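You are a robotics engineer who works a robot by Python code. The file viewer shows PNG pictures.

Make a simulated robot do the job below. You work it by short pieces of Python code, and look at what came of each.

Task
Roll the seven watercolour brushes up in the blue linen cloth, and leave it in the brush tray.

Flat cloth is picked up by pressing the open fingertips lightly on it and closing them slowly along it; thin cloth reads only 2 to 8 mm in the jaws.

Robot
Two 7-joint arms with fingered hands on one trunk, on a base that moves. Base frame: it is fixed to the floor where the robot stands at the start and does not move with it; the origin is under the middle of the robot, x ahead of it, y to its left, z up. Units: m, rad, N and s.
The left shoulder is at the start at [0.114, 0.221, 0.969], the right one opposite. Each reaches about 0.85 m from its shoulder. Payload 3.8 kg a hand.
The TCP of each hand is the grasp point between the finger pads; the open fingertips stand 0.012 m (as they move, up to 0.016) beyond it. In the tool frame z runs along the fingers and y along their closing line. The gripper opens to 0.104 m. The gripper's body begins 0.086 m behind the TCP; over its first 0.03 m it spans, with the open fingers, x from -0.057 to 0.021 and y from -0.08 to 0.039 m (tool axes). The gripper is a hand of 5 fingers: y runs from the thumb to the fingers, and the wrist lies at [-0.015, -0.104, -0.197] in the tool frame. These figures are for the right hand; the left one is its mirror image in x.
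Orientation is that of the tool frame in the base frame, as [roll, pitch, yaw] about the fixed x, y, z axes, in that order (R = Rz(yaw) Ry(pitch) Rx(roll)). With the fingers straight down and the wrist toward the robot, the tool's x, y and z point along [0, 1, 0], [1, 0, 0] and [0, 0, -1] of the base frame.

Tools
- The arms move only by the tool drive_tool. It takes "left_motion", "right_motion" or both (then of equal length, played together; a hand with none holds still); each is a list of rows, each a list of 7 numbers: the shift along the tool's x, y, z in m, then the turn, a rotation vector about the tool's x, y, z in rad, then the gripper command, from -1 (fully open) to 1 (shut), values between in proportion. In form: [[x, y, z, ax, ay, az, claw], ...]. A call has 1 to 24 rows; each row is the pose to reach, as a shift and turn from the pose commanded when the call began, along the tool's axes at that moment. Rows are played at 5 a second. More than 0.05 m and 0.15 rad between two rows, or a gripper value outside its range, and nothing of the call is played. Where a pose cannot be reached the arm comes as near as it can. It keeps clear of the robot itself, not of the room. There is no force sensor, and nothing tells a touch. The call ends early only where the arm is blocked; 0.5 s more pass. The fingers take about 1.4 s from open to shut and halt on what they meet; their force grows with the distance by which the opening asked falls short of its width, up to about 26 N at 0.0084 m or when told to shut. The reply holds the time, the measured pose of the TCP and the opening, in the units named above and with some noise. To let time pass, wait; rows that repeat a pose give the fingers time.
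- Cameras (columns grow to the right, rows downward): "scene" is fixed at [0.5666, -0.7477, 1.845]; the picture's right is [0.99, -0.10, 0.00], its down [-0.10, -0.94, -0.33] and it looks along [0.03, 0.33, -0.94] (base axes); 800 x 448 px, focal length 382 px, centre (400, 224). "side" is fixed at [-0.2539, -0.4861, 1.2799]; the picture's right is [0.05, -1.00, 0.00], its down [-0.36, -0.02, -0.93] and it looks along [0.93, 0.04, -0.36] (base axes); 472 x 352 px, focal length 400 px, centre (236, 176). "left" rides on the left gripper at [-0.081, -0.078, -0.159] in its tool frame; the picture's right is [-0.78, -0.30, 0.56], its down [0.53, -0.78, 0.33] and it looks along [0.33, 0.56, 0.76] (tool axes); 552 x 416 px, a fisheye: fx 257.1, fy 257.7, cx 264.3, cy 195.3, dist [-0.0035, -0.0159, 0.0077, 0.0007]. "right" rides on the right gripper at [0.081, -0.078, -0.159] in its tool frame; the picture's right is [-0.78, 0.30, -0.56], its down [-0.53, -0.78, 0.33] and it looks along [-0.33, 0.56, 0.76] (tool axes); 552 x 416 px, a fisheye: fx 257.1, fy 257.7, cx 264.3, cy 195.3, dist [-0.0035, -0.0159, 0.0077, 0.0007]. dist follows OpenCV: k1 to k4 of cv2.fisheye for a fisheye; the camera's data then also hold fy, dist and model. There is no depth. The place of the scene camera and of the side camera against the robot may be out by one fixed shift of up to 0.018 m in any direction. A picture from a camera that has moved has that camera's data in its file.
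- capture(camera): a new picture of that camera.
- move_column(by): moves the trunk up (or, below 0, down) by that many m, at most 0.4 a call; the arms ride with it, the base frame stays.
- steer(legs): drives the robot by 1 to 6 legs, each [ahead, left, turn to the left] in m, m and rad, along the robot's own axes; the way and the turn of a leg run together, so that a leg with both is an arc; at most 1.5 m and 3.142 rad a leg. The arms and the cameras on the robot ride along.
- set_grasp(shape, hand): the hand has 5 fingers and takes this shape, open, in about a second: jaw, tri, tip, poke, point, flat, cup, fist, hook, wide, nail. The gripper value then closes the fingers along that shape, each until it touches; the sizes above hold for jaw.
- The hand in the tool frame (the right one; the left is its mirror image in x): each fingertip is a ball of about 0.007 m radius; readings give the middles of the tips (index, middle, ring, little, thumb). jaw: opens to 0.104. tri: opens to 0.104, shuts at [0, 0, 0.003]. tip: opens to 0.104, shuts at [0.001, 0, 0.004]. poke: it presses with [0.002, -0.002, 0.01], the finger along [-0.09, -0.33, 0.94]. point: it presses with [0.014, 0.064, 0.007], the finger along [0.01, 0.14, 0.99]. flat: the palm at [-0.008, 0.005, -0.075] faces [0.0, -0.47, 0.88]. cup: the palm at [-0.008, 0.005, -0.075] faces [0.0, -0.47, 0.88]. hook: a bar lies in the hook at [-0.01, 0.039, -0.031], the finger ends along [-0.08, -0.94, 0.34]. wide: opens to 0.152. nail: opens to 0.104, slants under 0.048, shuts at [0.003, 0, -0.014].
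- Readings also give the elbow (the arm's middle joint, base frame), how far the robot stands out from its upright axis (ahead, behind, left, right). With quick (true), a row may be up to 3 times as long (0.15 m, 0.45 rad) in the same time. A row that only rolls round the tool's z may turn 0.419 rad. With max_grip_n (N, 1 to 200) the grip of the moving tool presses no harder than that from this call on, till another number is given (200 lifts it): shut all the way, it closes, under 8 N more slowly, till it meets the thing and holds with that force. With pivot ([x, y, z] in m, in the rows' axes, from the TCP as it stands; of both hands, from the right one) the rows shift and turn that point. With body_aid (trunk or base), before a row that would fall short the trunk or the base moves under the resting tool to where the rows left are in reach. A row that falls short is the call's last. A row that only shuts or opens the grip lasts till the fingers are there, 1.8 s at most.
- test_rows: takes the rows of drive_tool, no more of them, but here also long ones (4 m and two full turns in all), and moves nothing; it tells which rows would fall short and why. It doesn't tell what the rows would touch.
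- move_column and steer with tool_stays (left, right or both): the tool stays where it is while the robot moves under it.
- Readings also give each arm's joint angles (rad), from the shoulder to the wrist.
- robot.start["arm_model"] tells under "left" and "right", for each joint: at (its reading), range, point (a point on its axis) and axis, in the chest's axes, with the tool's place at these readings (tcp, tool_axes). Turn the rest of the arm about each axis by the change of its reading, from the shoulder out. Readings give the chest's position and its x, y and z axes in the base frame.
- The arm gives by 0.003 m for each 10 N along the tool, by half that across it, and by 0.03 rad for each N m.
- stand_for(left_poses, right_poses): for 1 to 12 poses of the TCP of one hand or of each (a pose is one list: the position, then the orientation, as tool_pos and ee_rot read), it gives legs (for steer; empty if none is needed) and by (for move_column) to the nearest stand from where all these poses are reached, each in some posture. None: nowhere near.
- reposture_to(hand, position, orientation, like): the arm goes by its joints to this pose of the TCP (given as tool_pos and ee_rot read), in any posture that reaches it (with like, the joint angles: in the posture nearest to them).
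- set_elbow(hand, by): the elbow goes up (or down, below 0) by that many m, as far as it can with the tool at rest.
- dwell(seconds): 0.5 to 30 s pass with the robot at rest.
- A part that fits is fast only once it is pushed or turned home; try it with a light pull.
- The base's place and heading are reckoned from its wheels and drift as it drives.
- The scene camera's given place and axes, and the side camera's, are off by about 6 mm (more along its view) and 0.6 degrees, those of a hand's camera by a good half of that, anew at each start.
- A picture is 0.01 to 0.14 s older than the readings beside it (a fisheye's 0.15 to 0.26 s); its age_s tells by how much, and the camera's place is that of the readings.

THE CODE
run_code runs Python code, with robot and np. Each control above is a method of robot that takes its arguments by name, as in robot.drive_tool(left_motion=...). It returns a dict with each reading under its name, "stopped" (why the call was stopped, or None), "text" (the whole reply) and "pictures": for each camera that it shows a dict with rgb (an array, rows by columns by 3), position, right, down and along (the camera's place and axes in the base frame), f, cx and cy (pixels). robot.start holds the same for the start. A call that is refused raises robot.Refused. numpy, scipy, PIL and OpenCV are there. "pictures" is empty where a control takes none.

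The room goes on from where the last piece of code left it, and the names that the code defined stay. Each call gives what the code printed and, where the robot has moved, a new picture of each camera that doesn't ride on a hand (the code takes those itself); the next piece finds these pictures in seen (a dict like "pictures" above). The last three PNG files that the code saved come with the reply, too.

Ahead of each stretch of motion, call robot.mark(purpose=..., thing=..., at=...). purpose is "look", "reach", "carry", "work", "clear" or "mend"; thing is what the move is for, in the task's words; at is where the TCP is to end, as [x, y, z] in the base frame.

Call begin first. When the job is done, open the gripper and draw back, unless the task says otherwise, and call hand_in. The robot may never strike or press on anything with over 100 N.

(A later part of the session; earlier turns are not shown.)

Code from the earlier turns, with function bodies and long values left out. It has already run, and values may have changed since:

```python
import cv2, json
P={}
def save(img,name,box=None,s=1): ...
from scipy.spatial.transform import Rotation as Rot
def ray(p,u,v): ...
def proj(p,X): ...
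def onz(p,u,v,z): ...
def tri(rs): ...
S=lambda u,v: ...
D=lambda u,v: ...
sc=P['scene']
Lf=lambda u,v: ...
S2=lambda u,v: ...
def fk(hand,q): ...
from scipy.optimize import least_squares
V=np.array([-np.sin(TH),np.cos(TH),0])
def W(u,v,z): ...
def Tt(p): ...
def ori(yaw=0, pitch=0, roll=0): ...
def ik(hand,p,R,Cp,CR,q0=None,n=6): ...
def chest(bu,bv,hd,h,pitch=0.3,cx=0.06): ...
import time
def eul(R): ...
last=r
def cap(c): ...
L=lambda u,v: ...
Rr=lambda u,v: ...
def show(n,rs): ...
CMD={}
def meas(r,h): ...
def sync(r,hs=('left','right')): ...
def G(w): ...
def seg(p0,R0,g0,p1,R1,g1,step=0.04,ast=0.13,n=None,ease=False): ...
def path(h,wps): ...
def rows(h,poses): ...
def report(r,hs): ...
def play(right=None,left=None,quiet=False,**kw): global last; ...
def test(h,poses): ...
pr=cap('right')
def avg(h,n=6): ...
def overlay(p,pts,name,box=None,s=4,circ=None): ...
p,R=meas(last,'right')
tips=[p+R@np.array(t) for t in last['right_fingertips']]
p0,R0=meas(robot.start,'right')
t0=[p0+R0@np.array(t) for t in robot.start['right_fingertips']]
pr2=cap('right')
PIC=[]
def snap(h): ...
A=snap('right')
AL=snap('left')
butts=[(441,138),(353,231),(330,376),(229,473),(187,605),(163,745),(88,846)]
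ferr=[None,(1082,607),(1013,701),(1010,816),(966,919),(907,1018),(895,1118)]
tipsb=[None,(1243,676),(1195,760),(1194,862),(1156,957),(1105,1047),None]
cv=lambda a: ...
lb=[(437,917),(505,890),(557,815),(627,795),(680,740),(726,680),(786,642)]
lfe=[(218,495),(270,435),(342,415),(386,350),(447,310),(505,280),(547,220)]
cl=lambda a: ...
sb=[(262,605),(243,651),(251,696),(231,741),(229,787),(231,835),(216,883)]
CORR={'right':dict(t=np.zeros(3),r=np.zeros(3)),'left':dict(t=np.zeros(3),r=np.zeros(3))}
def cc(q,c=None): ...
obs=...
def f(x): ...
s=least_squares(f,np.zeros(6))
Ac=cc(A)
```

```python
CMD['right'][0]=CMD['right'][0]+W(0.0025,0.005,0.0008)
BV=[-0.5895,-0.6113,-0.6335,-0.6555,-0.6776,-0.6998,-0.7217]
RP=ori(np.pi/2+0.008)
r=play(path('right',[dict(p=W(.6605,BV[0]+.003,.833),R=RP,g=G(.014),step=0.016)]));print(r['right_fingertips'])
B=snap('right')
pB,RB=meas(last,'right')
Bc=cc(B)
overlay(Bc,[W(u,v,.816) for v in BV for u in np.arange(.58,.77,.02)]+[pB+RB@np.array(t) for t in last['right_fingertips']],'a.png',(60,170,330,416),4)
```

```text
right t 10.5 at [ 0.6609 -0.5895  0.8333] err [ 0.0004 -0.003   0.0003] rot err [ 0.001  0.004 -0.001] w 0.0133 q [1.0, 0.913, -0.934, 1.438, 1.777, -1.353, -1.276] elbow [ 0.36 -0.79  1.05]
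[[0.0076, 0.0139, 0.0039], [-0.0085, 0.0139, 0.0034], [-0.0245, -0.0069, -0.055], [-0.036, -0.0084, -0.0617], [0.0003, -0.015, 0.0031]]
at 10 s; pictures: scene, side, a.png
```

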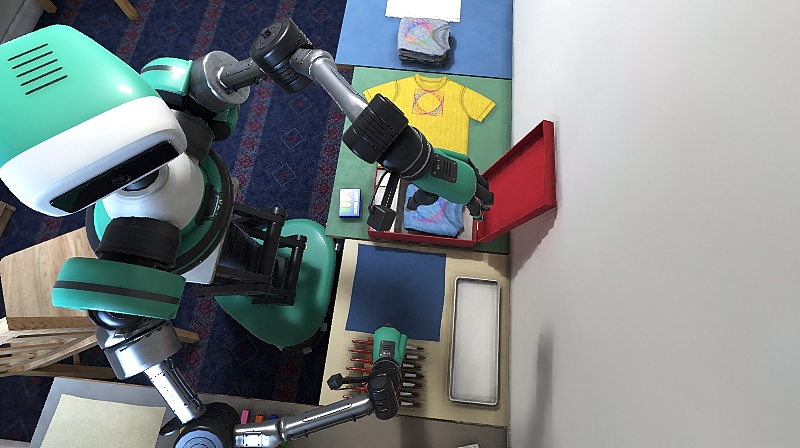

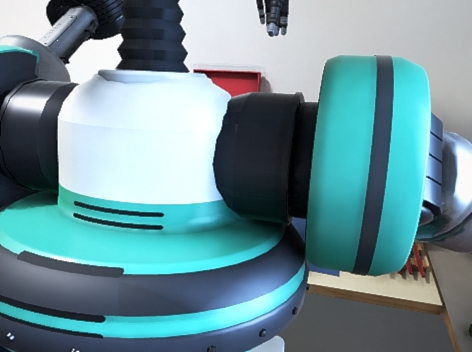

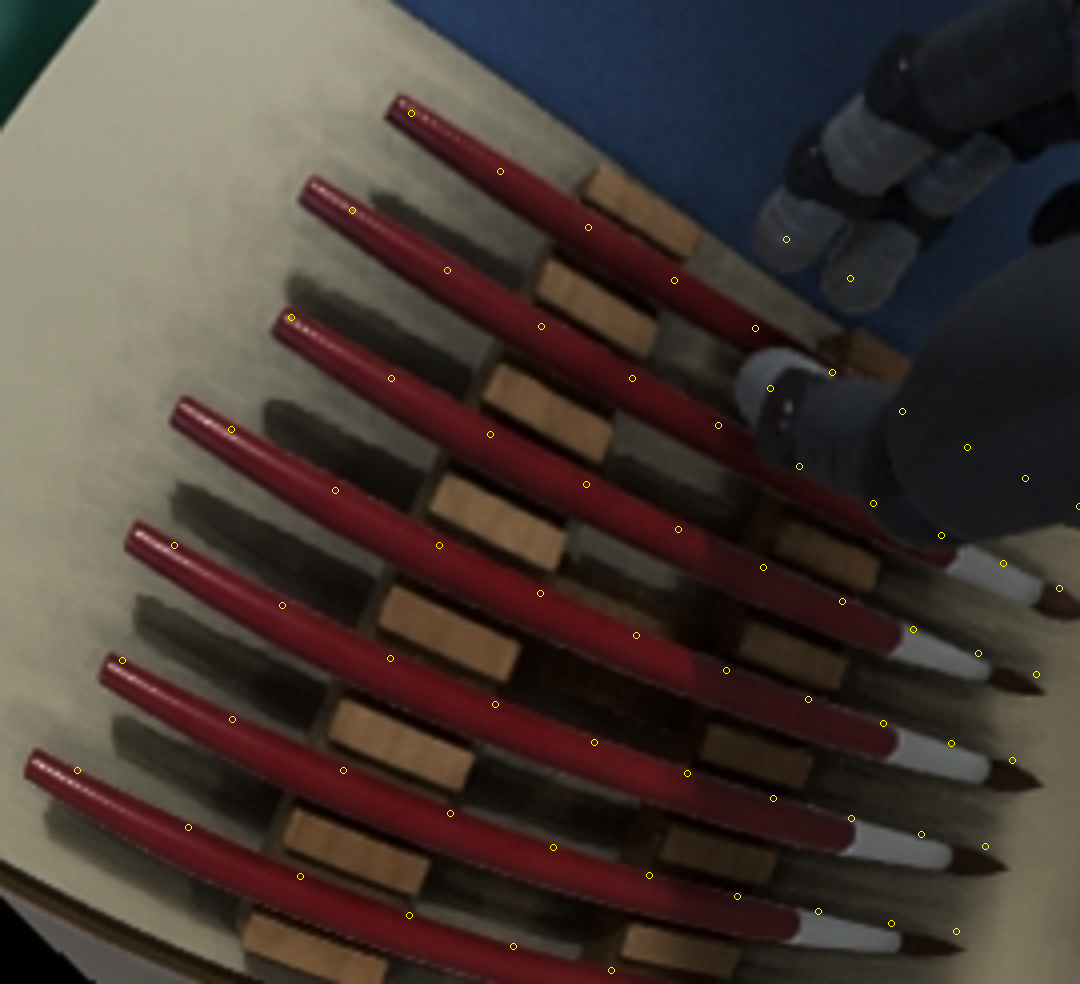

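```python
for q in (P['right'],A,B):
    pt,Rt=q['tool'];print(Rt.T@(q['position']-pt),Rt.T@q['right'],Rt.T@q['along'])
def mount(qs):
    t=np.mean([q['tool'][1].T@(q['position']-q['tool'][0]) for q in qs],0)
    M=Rot.from_matrix([q['tool'][1].T@np.stack([q['right'],q['down'],q['along']],1) for q in qs]).mean().as_matrix()
    return t,M
t_,M_=mount([P['right'],A,B]);t_=np.array([0.081,-0.078,-0.159])
MNT={'right':(t_,M_)}
def cam(q,pose=None,mnt=None):
    t,M=mnt or MNT[q['h']];p,R=pose or q['cmd'];o=dict(q)
    o['position']=p+R@t;C=R@M;o['right'],o['down'],o['along']=C.T
    return o
A['cmd']=(W(.6595,-.582,.8658),ori(np.pi/2));B['cmd']=(CMD['right'][0].copy(),CMD['right'][1].copy())
P['right']['cmd']=(p0,R0)
cb=lambda a:(60+a[0]/4-.5,170+a[1]/4-.5)
bB=[(394,106),(307,188),(281,321),(178,409),(131,534),(106,667),(31,762)]
fB=[None,(953,561),(903,638),(894,742),(853,835),(799,926),None]
fing=[(P['right'],[0.0065,0.059,0.003],(190+515/6-.5,140+272/6-.5)),(P['right'],[-0.011,0.059,0.004],(190+600/6-.5,140+337/6-.5)),(P['right'],[-0.028,0.06,0.0],(190+702/6-.5,140+386/6-.5)),
      (A,[0.008,0.0175,0.0036],(200+470/8-.5,160+512/8-.5)),(A,[-0.009,0.0175,0.0033],(200+603/8-.5,160+602/8-.5)),
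      (B,[0.008,0.014,0.0036],cb((786,238))),(B,[-0.009,0.014,0.0033],cb((857,278)))]
feat=[(cv(a),cb(b)) for a,b in zip(butts+ferr,bB+fB) if a and b]
def unpack(x):
    m=(t_+x[:3],Rot.from_rotvec(x[3:6]).as_matrix()@M_)
    pa=(A['cmd'][0]+x[6:9],Rot.from_rotvec(x[9:12]).as_matrix()@A['cmd'][1])
    return m,pa,x[12:].reshape(-1,3)
def f(x):
    m,pa,X=unpack(x);ca=cam(A,pa,m);cB=cam(B,None,m);res=[]
    for q,t,uv in fing: res.append((proj(cam(q,None,m),q['cmd'][0]+q['cmd'][1]@np.array(t))-uv)/0.8)
    for Xi,(a,b) in zip(X,feat): res+= [(proj(ca,Xi)-a)/.3,(proj(cB,Xi)-b)/.3]
    res+=[x[:3]/.003,x[3:6]/.005,x[6:9]/.0007,x[9:12]/.004,(X[:,2]-X[:,2].mean())/.001,[((X[0]-X[6])@V-0.1325)/.001]]
    return np.concatenate(res)
x0=np.r_[np.zeros(12),np.ravel([onz(cam(A),*a,.816) for a,b in feat])]
s=least_squares(f,x0);m,pa,X=unpack(s.x);print(s.x[:12],np.sqrt(np.mean(s.fun**2)))
print(np.array([Tt(x) for x in X]))
```

```text
[ 0.0814 -0.0794 -0.1574] [-0.7769  0.2964 -0.5555] [-0.3328  0.5557  0.7619]
[ 0.0827 -0.0779 -0.1572] [-0.7755  0.2973 -0.557 ] [-0.3343  0.555   0.7616]
[ 0.0823 -0.0776 -0.1586] [-0.7753  0.2978 -0.557 ] [-0.334   0.5553  0.7616]
[ 0.0008  0.004   0.0012 -0.0003  0.0031 -0.0024 -0.0005  0.0001  0.0018
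 -0.0037 -0.0005 -0.0173] 0.9355931480305907
[[ 0.577  -0.5882  0.8168]
 [ 0.5716 -0.6098  0.8169]
 [ 0.579  -0.632   0.8171]
 [ 0.5711 -0.6538  0.8171]
 [ 0.5733 -0.6757  0.8172]
 [ 0.5781 -0.6978  0.8171]
 [ 0.5728 -0.7197  0.8168]
 [ 0.7229 -0.6124  0.8162]
 [ 0.7137 -0.6338  0.8179]
 [ 0.7209 -0.6556  0.8173]
 [ 0.7187 -0.6776  0.8171]
 [ 0.7136 -0.6998  0.8171]]
at 10 s; pictures: none, as the robot has not moved
```

```python
MNT['right']=m
RP=ori(np.pi/2-0.005)
r=play(path('right',[dict(p=W(.6605,BV[0]+.003,.820),R=RP,step=0.007)]));print(r['right_fingertips'])
r=play(path('right',[dict(p=W(.6605,BV[0],.820),g=G(0.006),n=1),dict(g=1,n=1)]),max_grip_n=6);print(r['right_fingertips'])
def snap(h):
    q=dict(cap(h));q['tool']=meas(last,h);q['tips']=last[h+'_fingertips'];q['w']=last[h+'_width'];q['h']=h;q['cmd']=(CMD[h][0].copy(),CMD[h][1].copy());PIC.append(q);return q
C=snap('right');save(C['rgb'],'a.png',(60,170,330,416),4)
```

```text
right t 11.2 at [ 0.6593 -0.5896  0.8221] err [-0.0012 -0.0031  0.0021] rot err [ 0.004 -0.    -0.001] w 0.013 q [0.974, 0.913, -0.935, 1.438, 1.768, -1.321, -1.281] elbow [ 0.36 -0.79  1.04]
[[0.0076, 0.0139, 0.0039], [-0.0085, 0.0139, 0.0034], [-0.0245, -0.0069, -0.055], [-0.036, -0.0084, -0.0617], [0.0, -0.0145, 0.0031]]
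right t 12.3 at [ 0.6568 -0.5927  0.8201] err [-0.0037 -0.0032  0.0001] rot err [ 0.004 -0.    -0.001] w 0.0078 q [0.972, 0.918, -0.932, 1.436, 1.772, -1.323, -1.288] elbow [ 0.35 -0.79  1.04]
[[0.0089, 0.01, 0.0041], [-0.0091, 0.0109, 0.0032], [-0.0245, -0.0069, -0.0605], [-0.0367, -0.008, -0.0661], [-0.0002, -0.0101, 0.0024]]
at 12 s; pictures: scene, side, a.png
```

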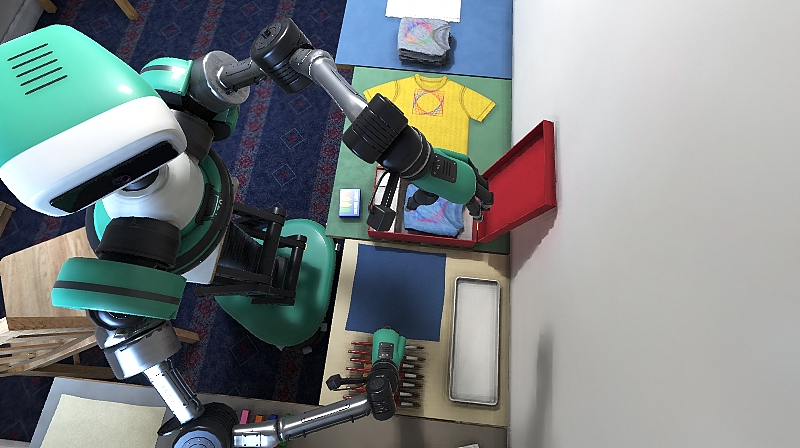

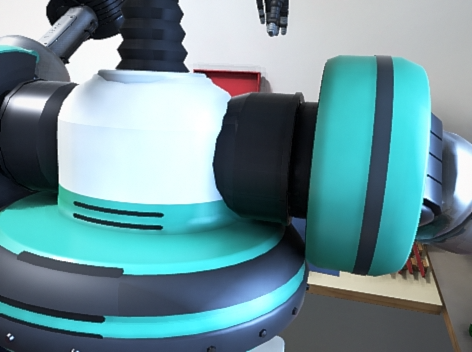

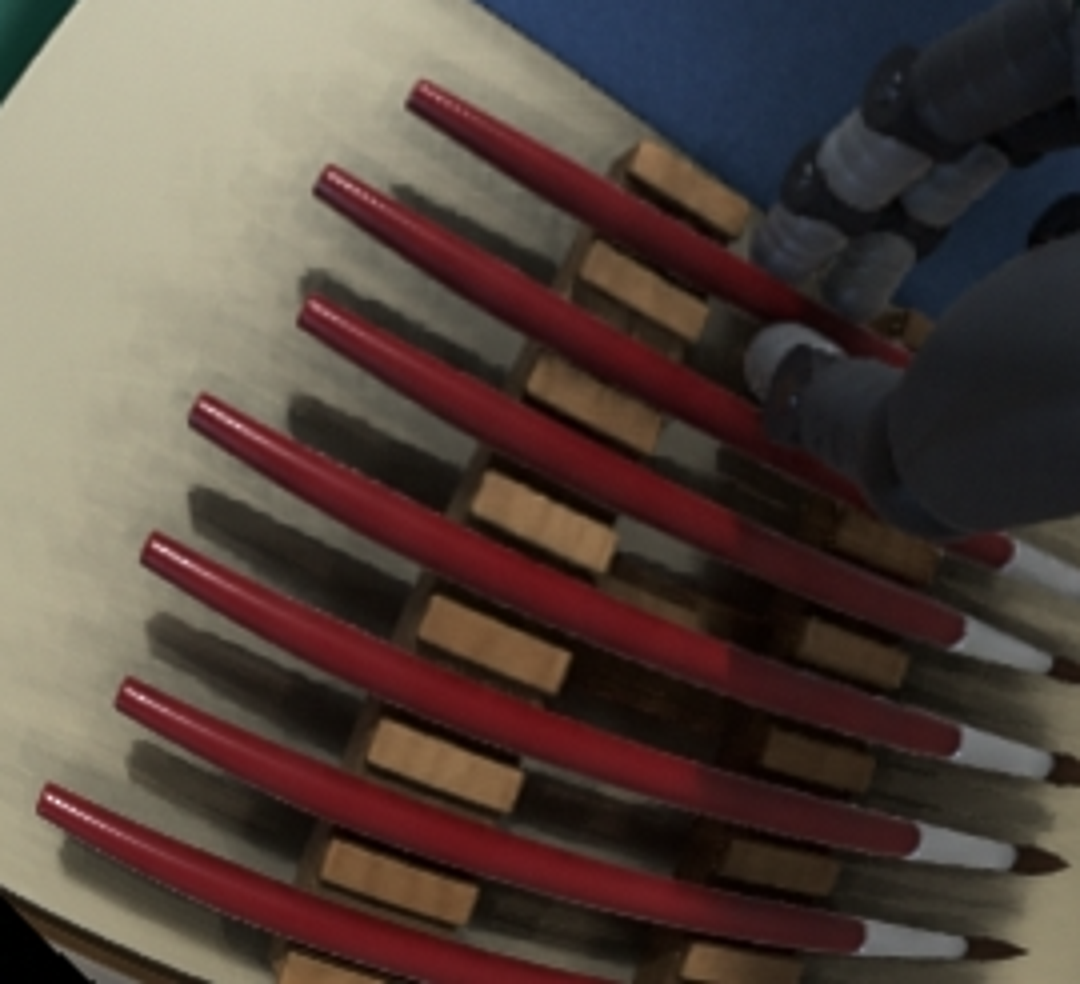

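```python
robot.mark(purpose='carry',thing='watercolour brush 1',at=list(W(.634,-.429,.812)))
RL=ori(-0.02)
pp=path('right',[dict(p=W(.6605,BV[0],.848),step=0.014),dict(p=W(.634,-.429,.842),R=RL)])
r=play(pp);print(r['right_fingertips'])
D_=snap('right');save(D_['rgb'],'a.png',None,2)
DL=snap('left');save(DL['rgb'],'b.png',(330,170,550,400),4)
```

```text
right t 15.8 at [ 0.6308 -0.4302  0.843 ] err [-0.0032 -0.0012  0.001 ] rot err [-0.001 -0.004  0.001] w 0.0081 q [0.881, 0.67, -1.087, 2.086, 0.391, -1.524, 1.145] elbow [ 0.38 -0.73  0.99]
[[0.0086, 0.0092, 0.0044], [-0.0094, 0.0102, 0.0037], [-0.0252, -0.0047, -0.0648], [-0.0368, -0.0056, -0.0713], [0.0004, -0.0098, 0.0025]]
at 16 s; pictures: scene, side, a.png, b.png
```

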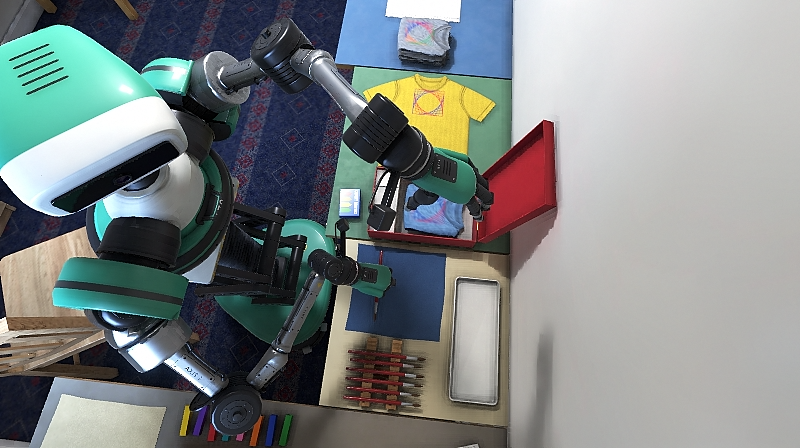

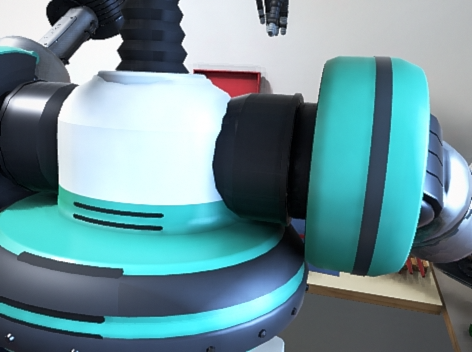

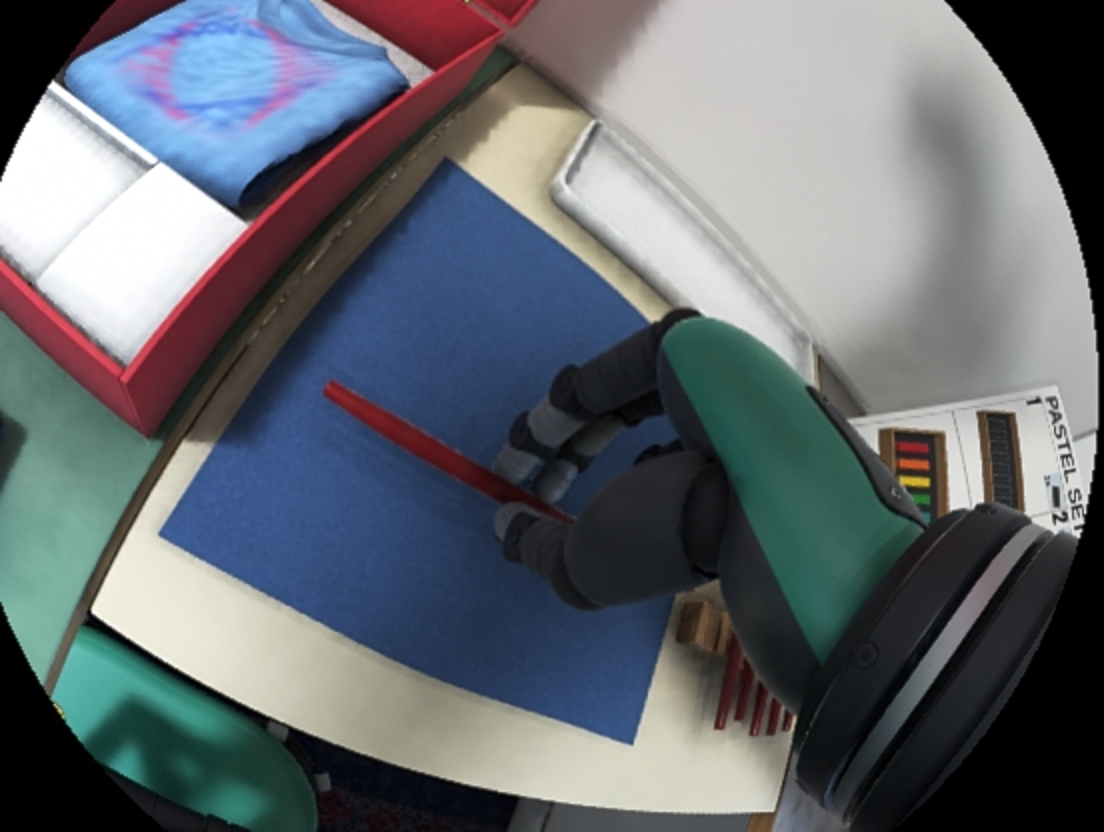

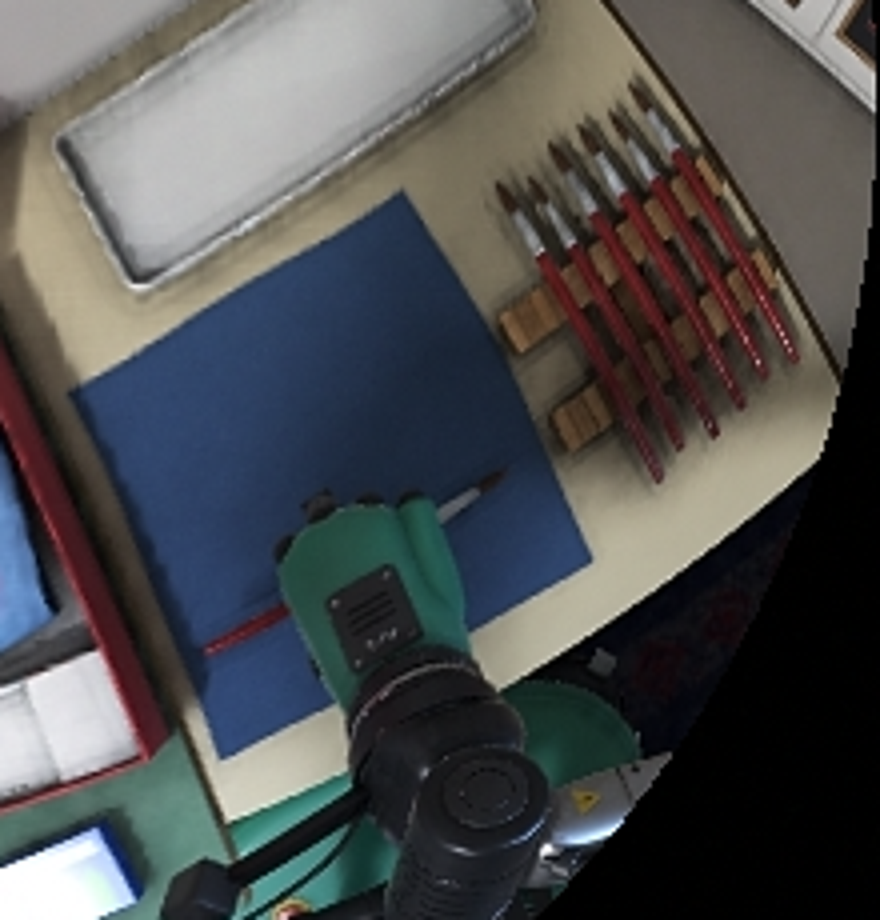

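```python
h2=lambda q,u,v:ray(cam(q),u/2-.5,v/2-.5)
cA=cam(A,pa)
show('cloth NR',[ray(cA,276/2-.5,371/2-.5),h2(D_,633,745)])
show('cloth NL',[ray(cA,469/2-.5,131/2-.5),h2(D_,159,534)])
show('table NL',[ray(cA,432/2-.5,98/2-.5),h2(D_,90,612)])
for z in (0.798,0.802):
    print(z,[Tt(onz(cam(D_),u/2-.5,v/2-.5,z))[:2] for u,v in [(159,534),(400,655),(633,745),(445,157)]])
print('butt',Tt(onz(cam(D_),328/2-.5,388/2-.5,.8385)),Tt(onz(cam(D_),500/2-.5,487/2-.5,.8385)))
# left camera: offset from the cloth corners
cl2=lambda u,v,z:Tt(onz(DL,330+u/4-.5,170+v/4-.5,z))
print([cl2(*a,.80) for a in [(220,759),(592,559),(69,395),(403,189)]],cl2(205,652,.8385),cl2(507,470,.8385))
save(seen['scene']['rgb'],'a.png',(320,230,480,420),6)
save(D_['rgb'],'b.png',(150,160,340,320),6)
```

```text
cloth NR [ 0.5531 -0.5614  0.7983] [0.0002 0.0002]
cloth NL [ 0.5603 -0.3173  0.7943] [0.0034 0.0034]
table NL [ 0.5187 -0.3045  0.7907] [0.0028 0.0028]
0.798 [array([ 0.5636, -0.3176]), array([ 0.5646, -0.4217]), array([ 0.5529, -0.5618]), array([ 0.8189, -0.3292])]
0.802 [array([ 0.5636, -0.3181]), array([ 0.5645, -0.4202]), array([ 0.553 , -0.5575]), array([ 0.8138, -0.3296])]
butt [ 0.6331 -0.3479  0.8385] [ 0.6342 -0.4197  0.8385]
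[array([ 0.5567, -0.3207,  0.8   ]), array([ 0.5513, -0.5593,  0.8   ]), array([ 0.804, -0.328,  0.8  ]), array([ 0.7997, -0.5667,  0.8   ])] [ 0.6255 -0.3452  0.8385] [ 0.6286 -0.5328  0.8385]
at 16 s; pictures: a.png, b.png
```

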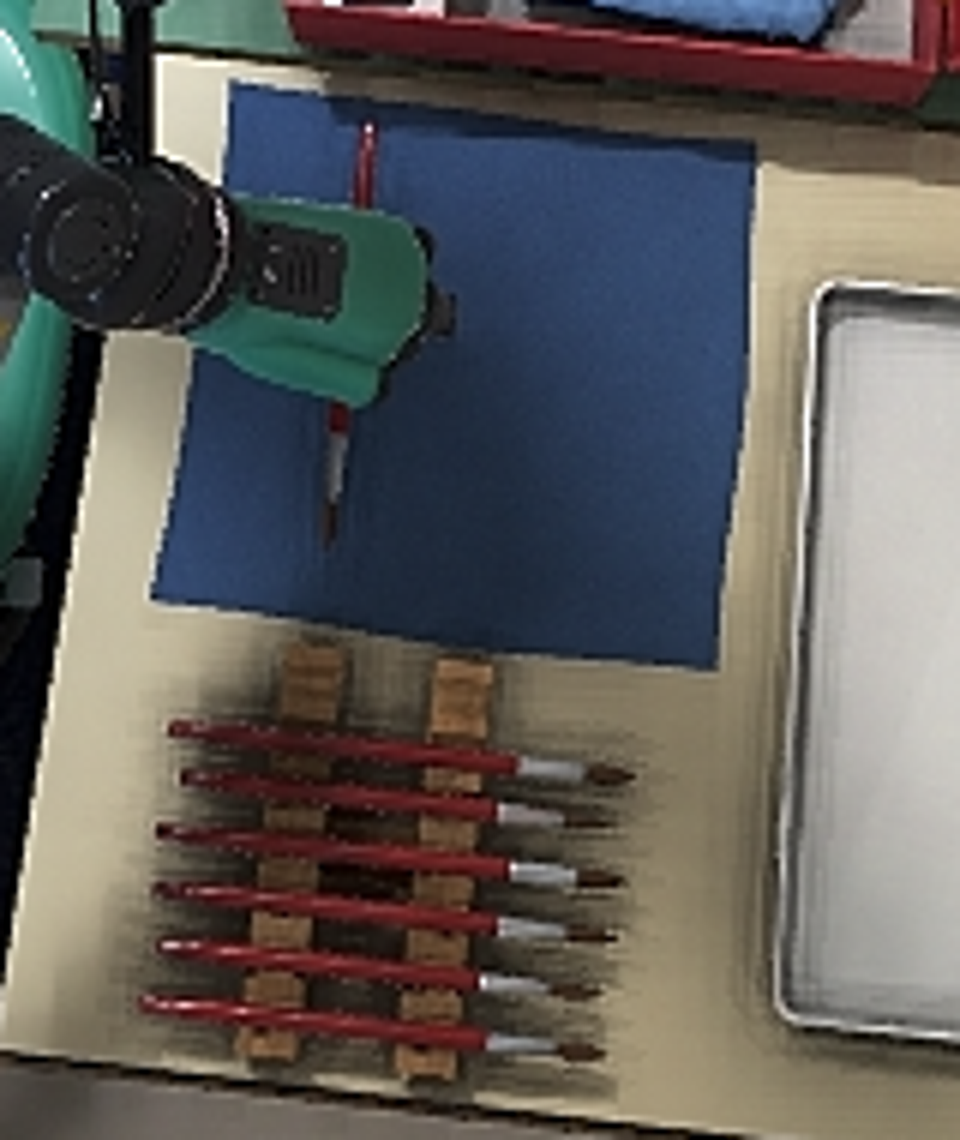

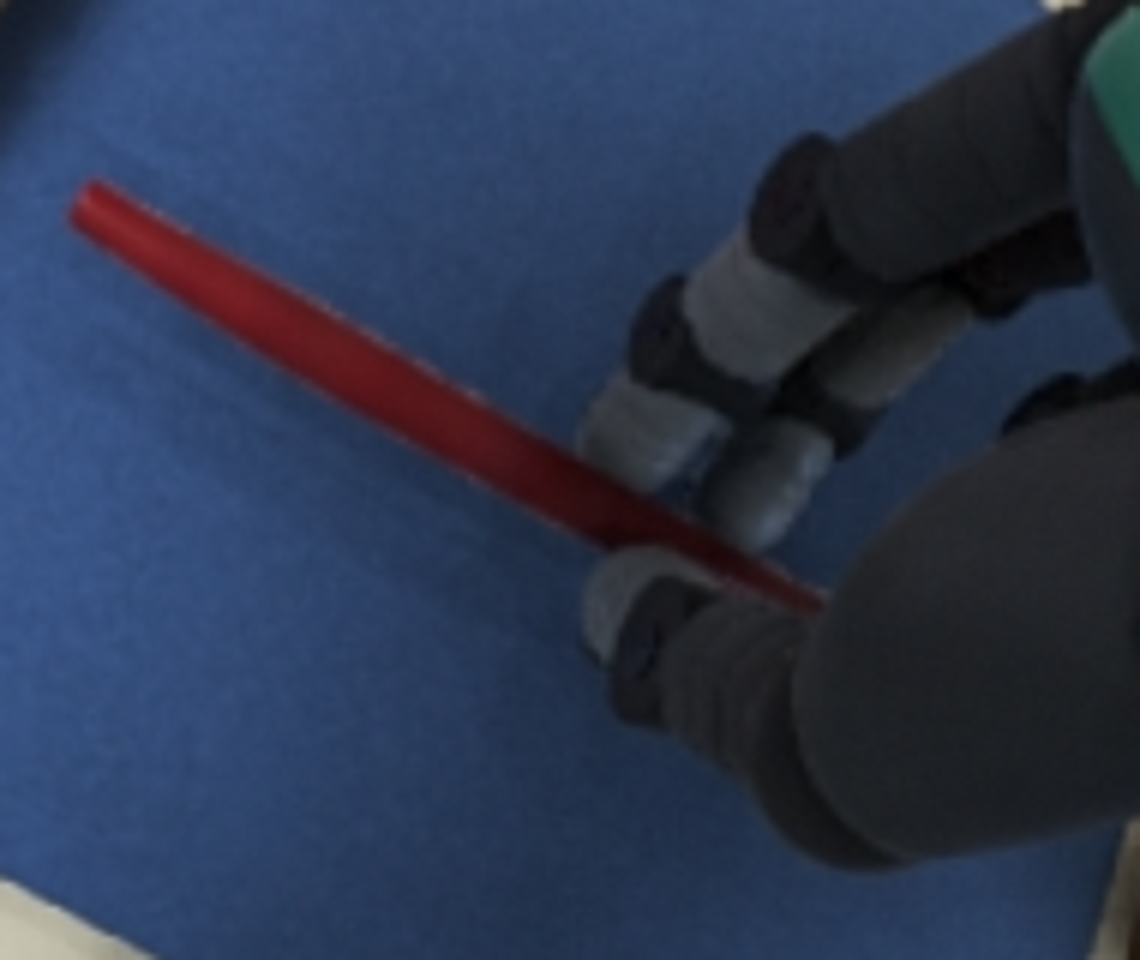

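```python
RL=ori(-0.055)
pp=path('right',[dict(p=W(.642,-.429,.820),R=RL,step=0.012),dict(p=W(.642,-.429,.8115),step=0.005)])
r=play(pp);print(r['right_fingertips'])
E=snap('right');save(E['rgb'],'a.png',(120,150,340,350),5)
r=play(path('right',[dict(g=G(.014),n=1)]));print(r['right_fingertips'])
E2=snap('right');save(E2['rgb'],'b.png',(120,150,340,350),5)
robot.mark(purpose='reach',thing='watercolour brush 2',at=list(W(.6605,BV[1],.82)))
r=play(path('right',[dict(p=W(.642,-.429,.842),step=0.012)]))
E3=snap('right');save(E3['rgb'],'c.png',(120,150,340,350),5)
```

```text
right t 16.9 at [ 0.6401 -0.4321  0.8119] err [-0.0019 -0.0031  0.0004] rot err [-0.009 -0.002 -0.001] w 0.0082 q [0.845, 0.646, -1.112, 2.005, 0.321, -1.464, 1.173] elbow [ 0.38 -0.73  0.98]
[[0.0086, 0.0092, 0.0044], [-0.0094, 0.0102, 0.0037], [-0.0252, -0.0047, -0.0648], [-0.0368, -0.0056, -0.0713], [0.0004, -0.0098, 0.0025]]
right t 18.0 at [ 0.638  -0.4316  0.8116] err [-0.004  -0.0026  0.0001] rot err [-0.002 -0.002 -0.002] w 0.0154 q [0.845, 0.644, -1.11, 2.005, 0.328, -1.468, 1.169] elbow [ 0.37 -0.73  0.98]
[[0.0095, 0.0137, 0.0041], [-0.0083, 0.0141, 0.004], [-0.0255, -0.0052, -0.0571], [-0.037, -0.0077, -0.064], [-0.0005, -0.0141, 0.0036]]
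right t 19.0 at [ 0.6389 -0.4309  0.8418] err [-0.0031 -0.0019 -0.0002] rot err [-0.002 -0.004 -0.   ] w 0.0146 q [0.894, 0.646, -1.087, 2.047, 0.382, -1.534, 1.161] elbow [ 0.38 -0.73  0.99]
at 19 s; pictures: scene, side, a.png, b.png, c.png
```

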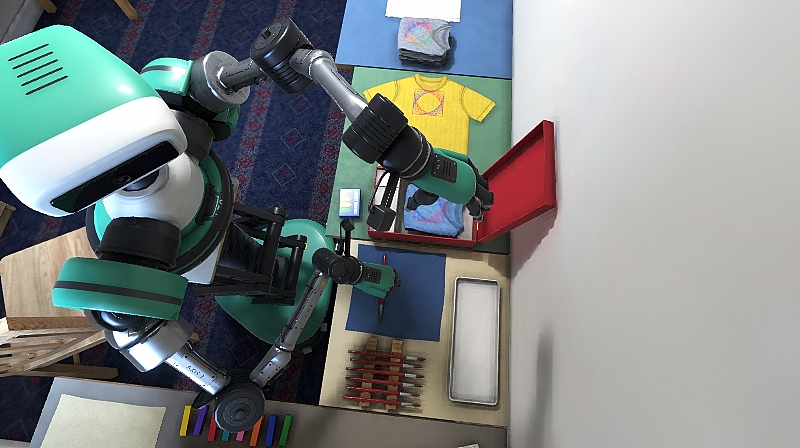

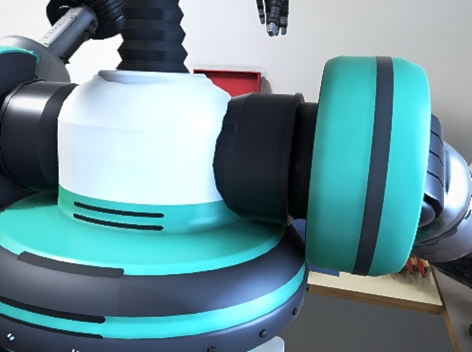

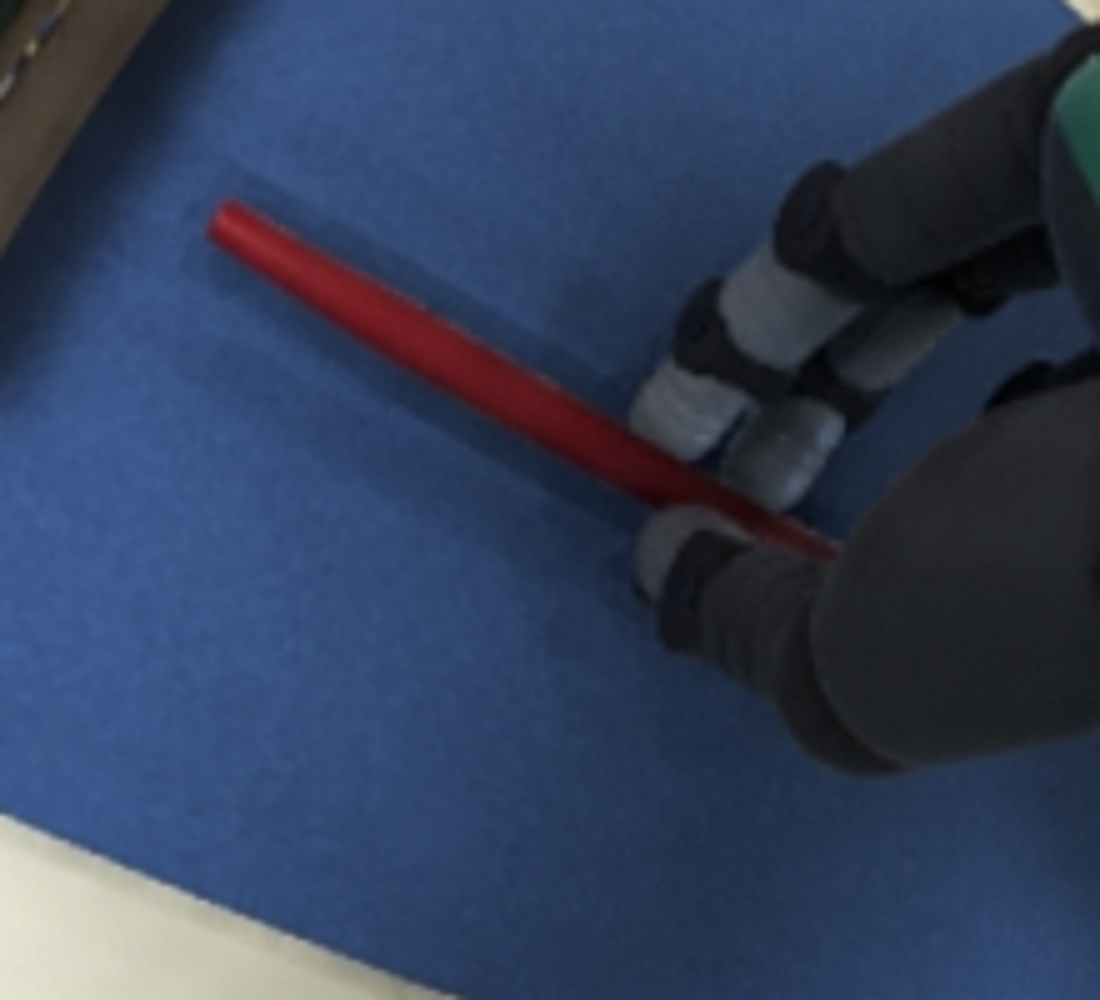

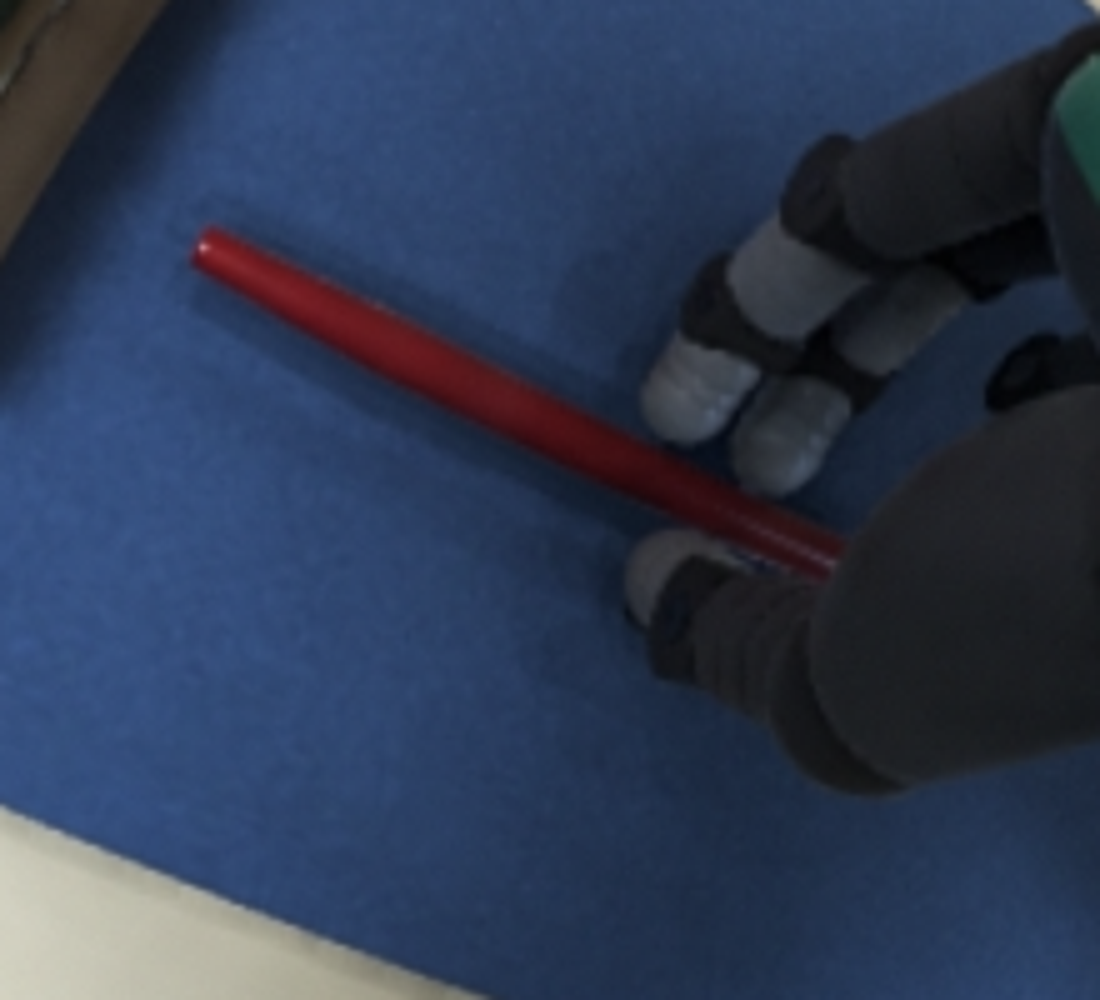

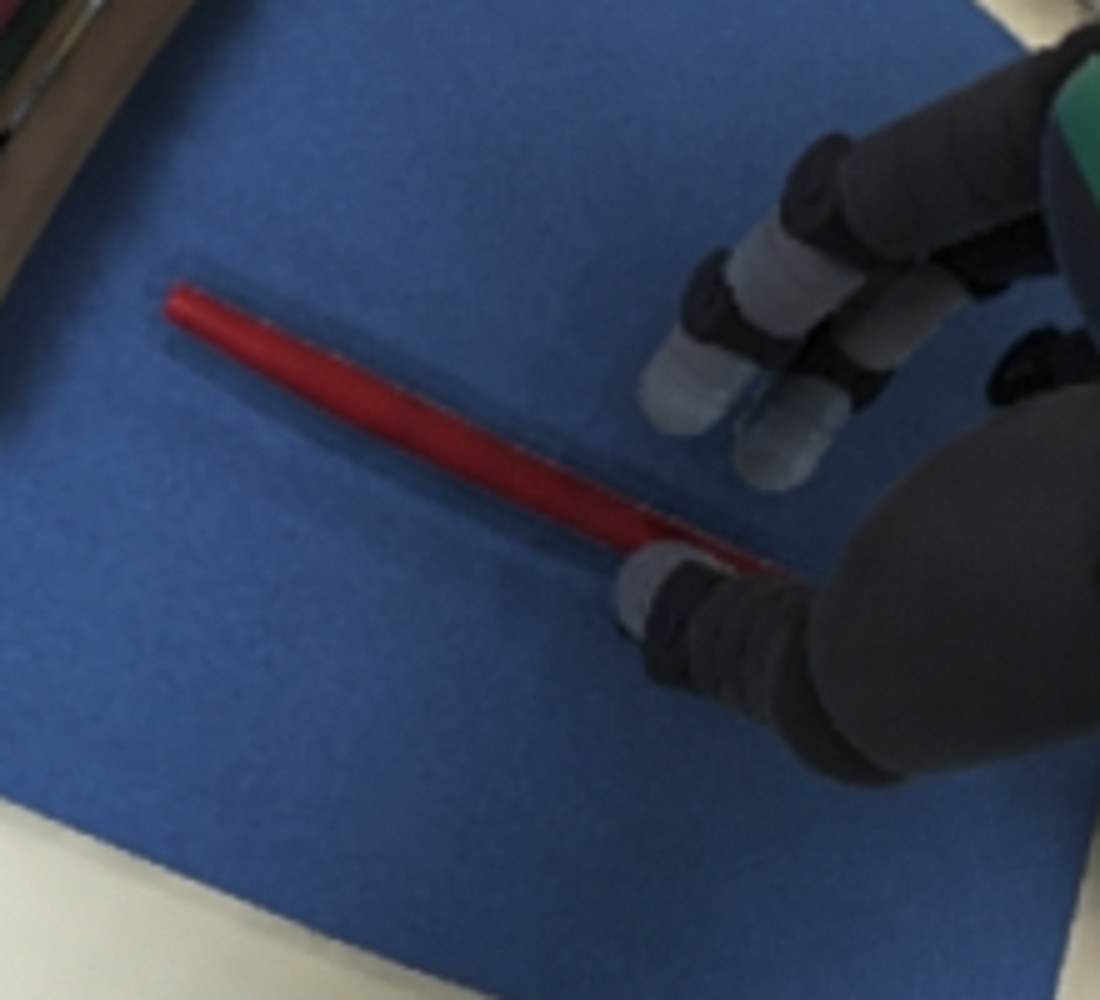

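```python
c5=lambda a:(120+a[0]/5-.5,150+a[1]/5-.5)
for q,pts,z in [(E,[(220,218),(620,462)],.808),(E2,[(205,248),(830,557)],.8045),(E3,[(176,303),(620,524)],.8045)]:
    a,b=[Tt(onz(cam(q),*c5(t),z)) for t in pts];print(a,b,'yaw',np.arctan2(-(a-b)[0],(a-b)[1]))
show('butt',[ray(cam(E2),*c5((205,248))),ray(cam(E3),*c5((176,303)))])
EL=snap('left');save(EL['rgb'],'b.png',(330,170,550,400),4)
save(seen['scene']['rgb'],'a.png',(320,230,480,420),6)
```

```text
[ 0.6442 -0.3478  0.808 ] [ 0.6411 -0.4148  0.808 ] yaw -0.045645204122107035
[ 0.6408 -0.348   0.8045] [ 0.6443 -0.4573  0.8045] yaw 0.032678843615023156
[ 0.6427 -0.3489  0.8045] [ 0.645  -0.4335  0.8045] yaw 0.027006410341872268
butt [ 0.6556 -0.3495  0.7685] [0.0004 0.0004]
at 19 s; pictures: b.png, a.png
```

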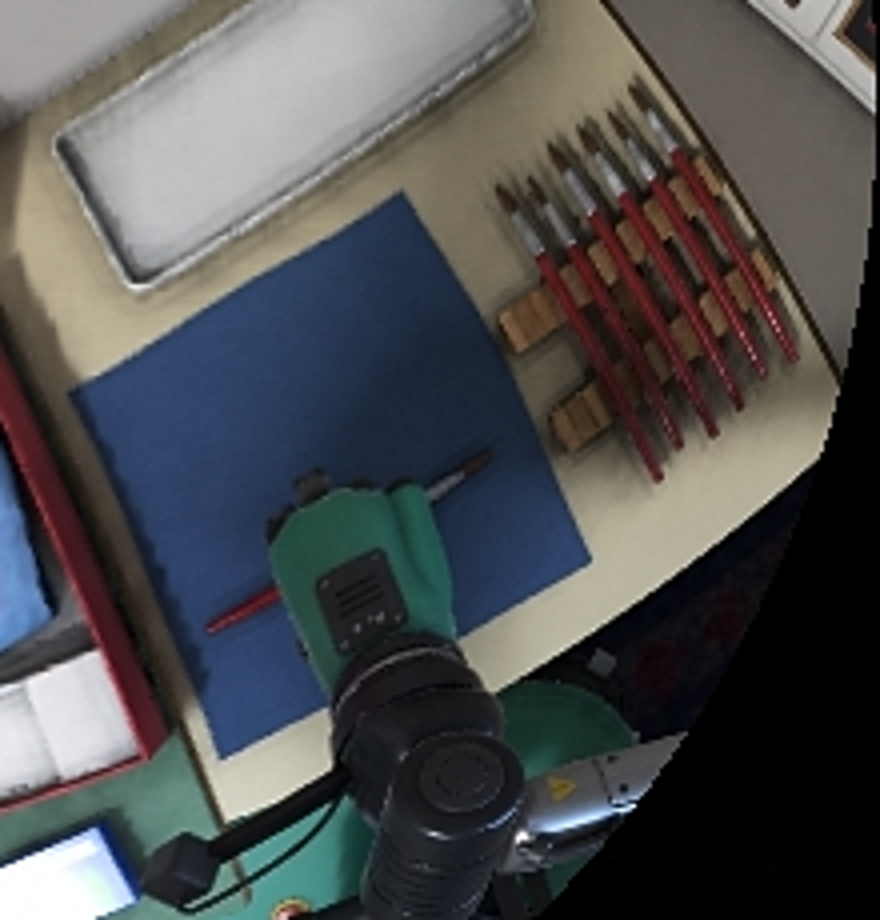

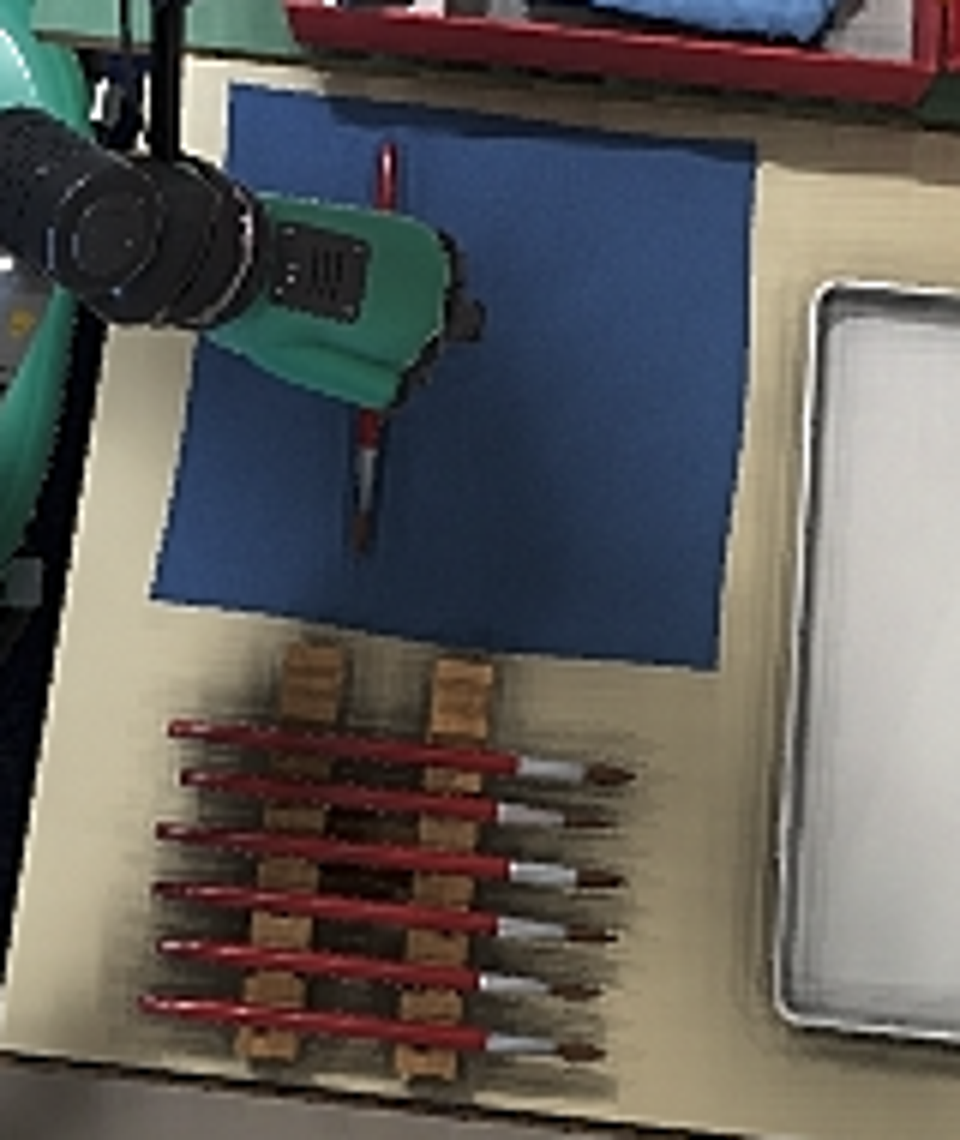

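```python
def redline(q,us,v0,z,half=0.008):
    # centre of a red handle across v, for places u
    c=cam(q);img=q['rgb'].astype(np.float32);out=[]
    for u in us:
        vs=np.arange(v0-half,v0+half,0.0002);uv=np.array([proj(c,W(u,v,z)) for v in vs],np.float32)
        s=cv2.remap(img,uv[None,:,0],uv[None,:,1],cv2.INTER_LINEAR)[0]
        m=(s[:,0]>1.9*s[:,1]+3)&(s[:,0]>1.5*s[:,2])
        out.append(vs[m].mean() if m.sum()>10 else np.nan)
    return np.array(out)
def smooth(poses,h='right'):
    # ease the end of a path: last row split into a long and a short step
    (p0,R0,g0)=poses[-2] if len(poses)>1 else CMD[h];p1,R1,g1=poses[-1]
    s=seg(p0,R0,g0,p1,R1,g1,n=5)
    return poses[:-1]+[s[3],s[4]]
def hover(i):
    robot.mark(purpose='reach',thing='watercolour brush %d'%(i+1),at=list(W(.6605,BV[i],.8215)))
    r=play(smooth(path('right',[dict(p=W(.6605,BV[i]+.003,.846),R=RP,g=G(.014)),dict(p=W(.6605,BV[i]+.003,.836),n=1)])))
    q=snap('right')
    for j in range(i,7): print(j+1,redline(q,[.59,.60,.61,.625,.64],BV[j],.817))
    return q
print('C',[redline(C,[.59,.61,.64],BV[j],.817) for j in range(3)])
q=hover(1);save(q['rgb'],'a.png',(60,170,330,416),4)
```

```text
C [array([-0.5911, -0.5906, -0.5897]), array([-0.6127, -0.6129, -0.6136]), array([-0.6321, -0.6324, -0.6322])]
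right t 22.3 at [ 0.6576 -0.6108  0.8366] err [-0.0029 -0.0025  0.0006] rot err [ 0.004 -0.003 -0.001] w 0.0146 q [1.016, 0.963, -0.956, 1.433, 1.82, -1.347, -1.312] elbow [ 0.35 -0.8   1.05]
2 [-0.613  -0.6133 -0.6133 -0.6136 -0.6138]
3 [-0.6322 -0.6321 -0.6323 -0.6332 -0.6324]
4 [-0.6541 -0.6539 -0.6541 -0.6553 -0.6553]
5 [-0.6763 -0.676  -0.6759 -0.6768 -0.6759]
6 [-0.6984 -0.6984 -0.6984 -0.6997 -0.6983]
7 [-0.7204 -0.7205 -0.7207 -0.7217 -0.7208]
at 22 s; pictures: scene, side, a.png
```

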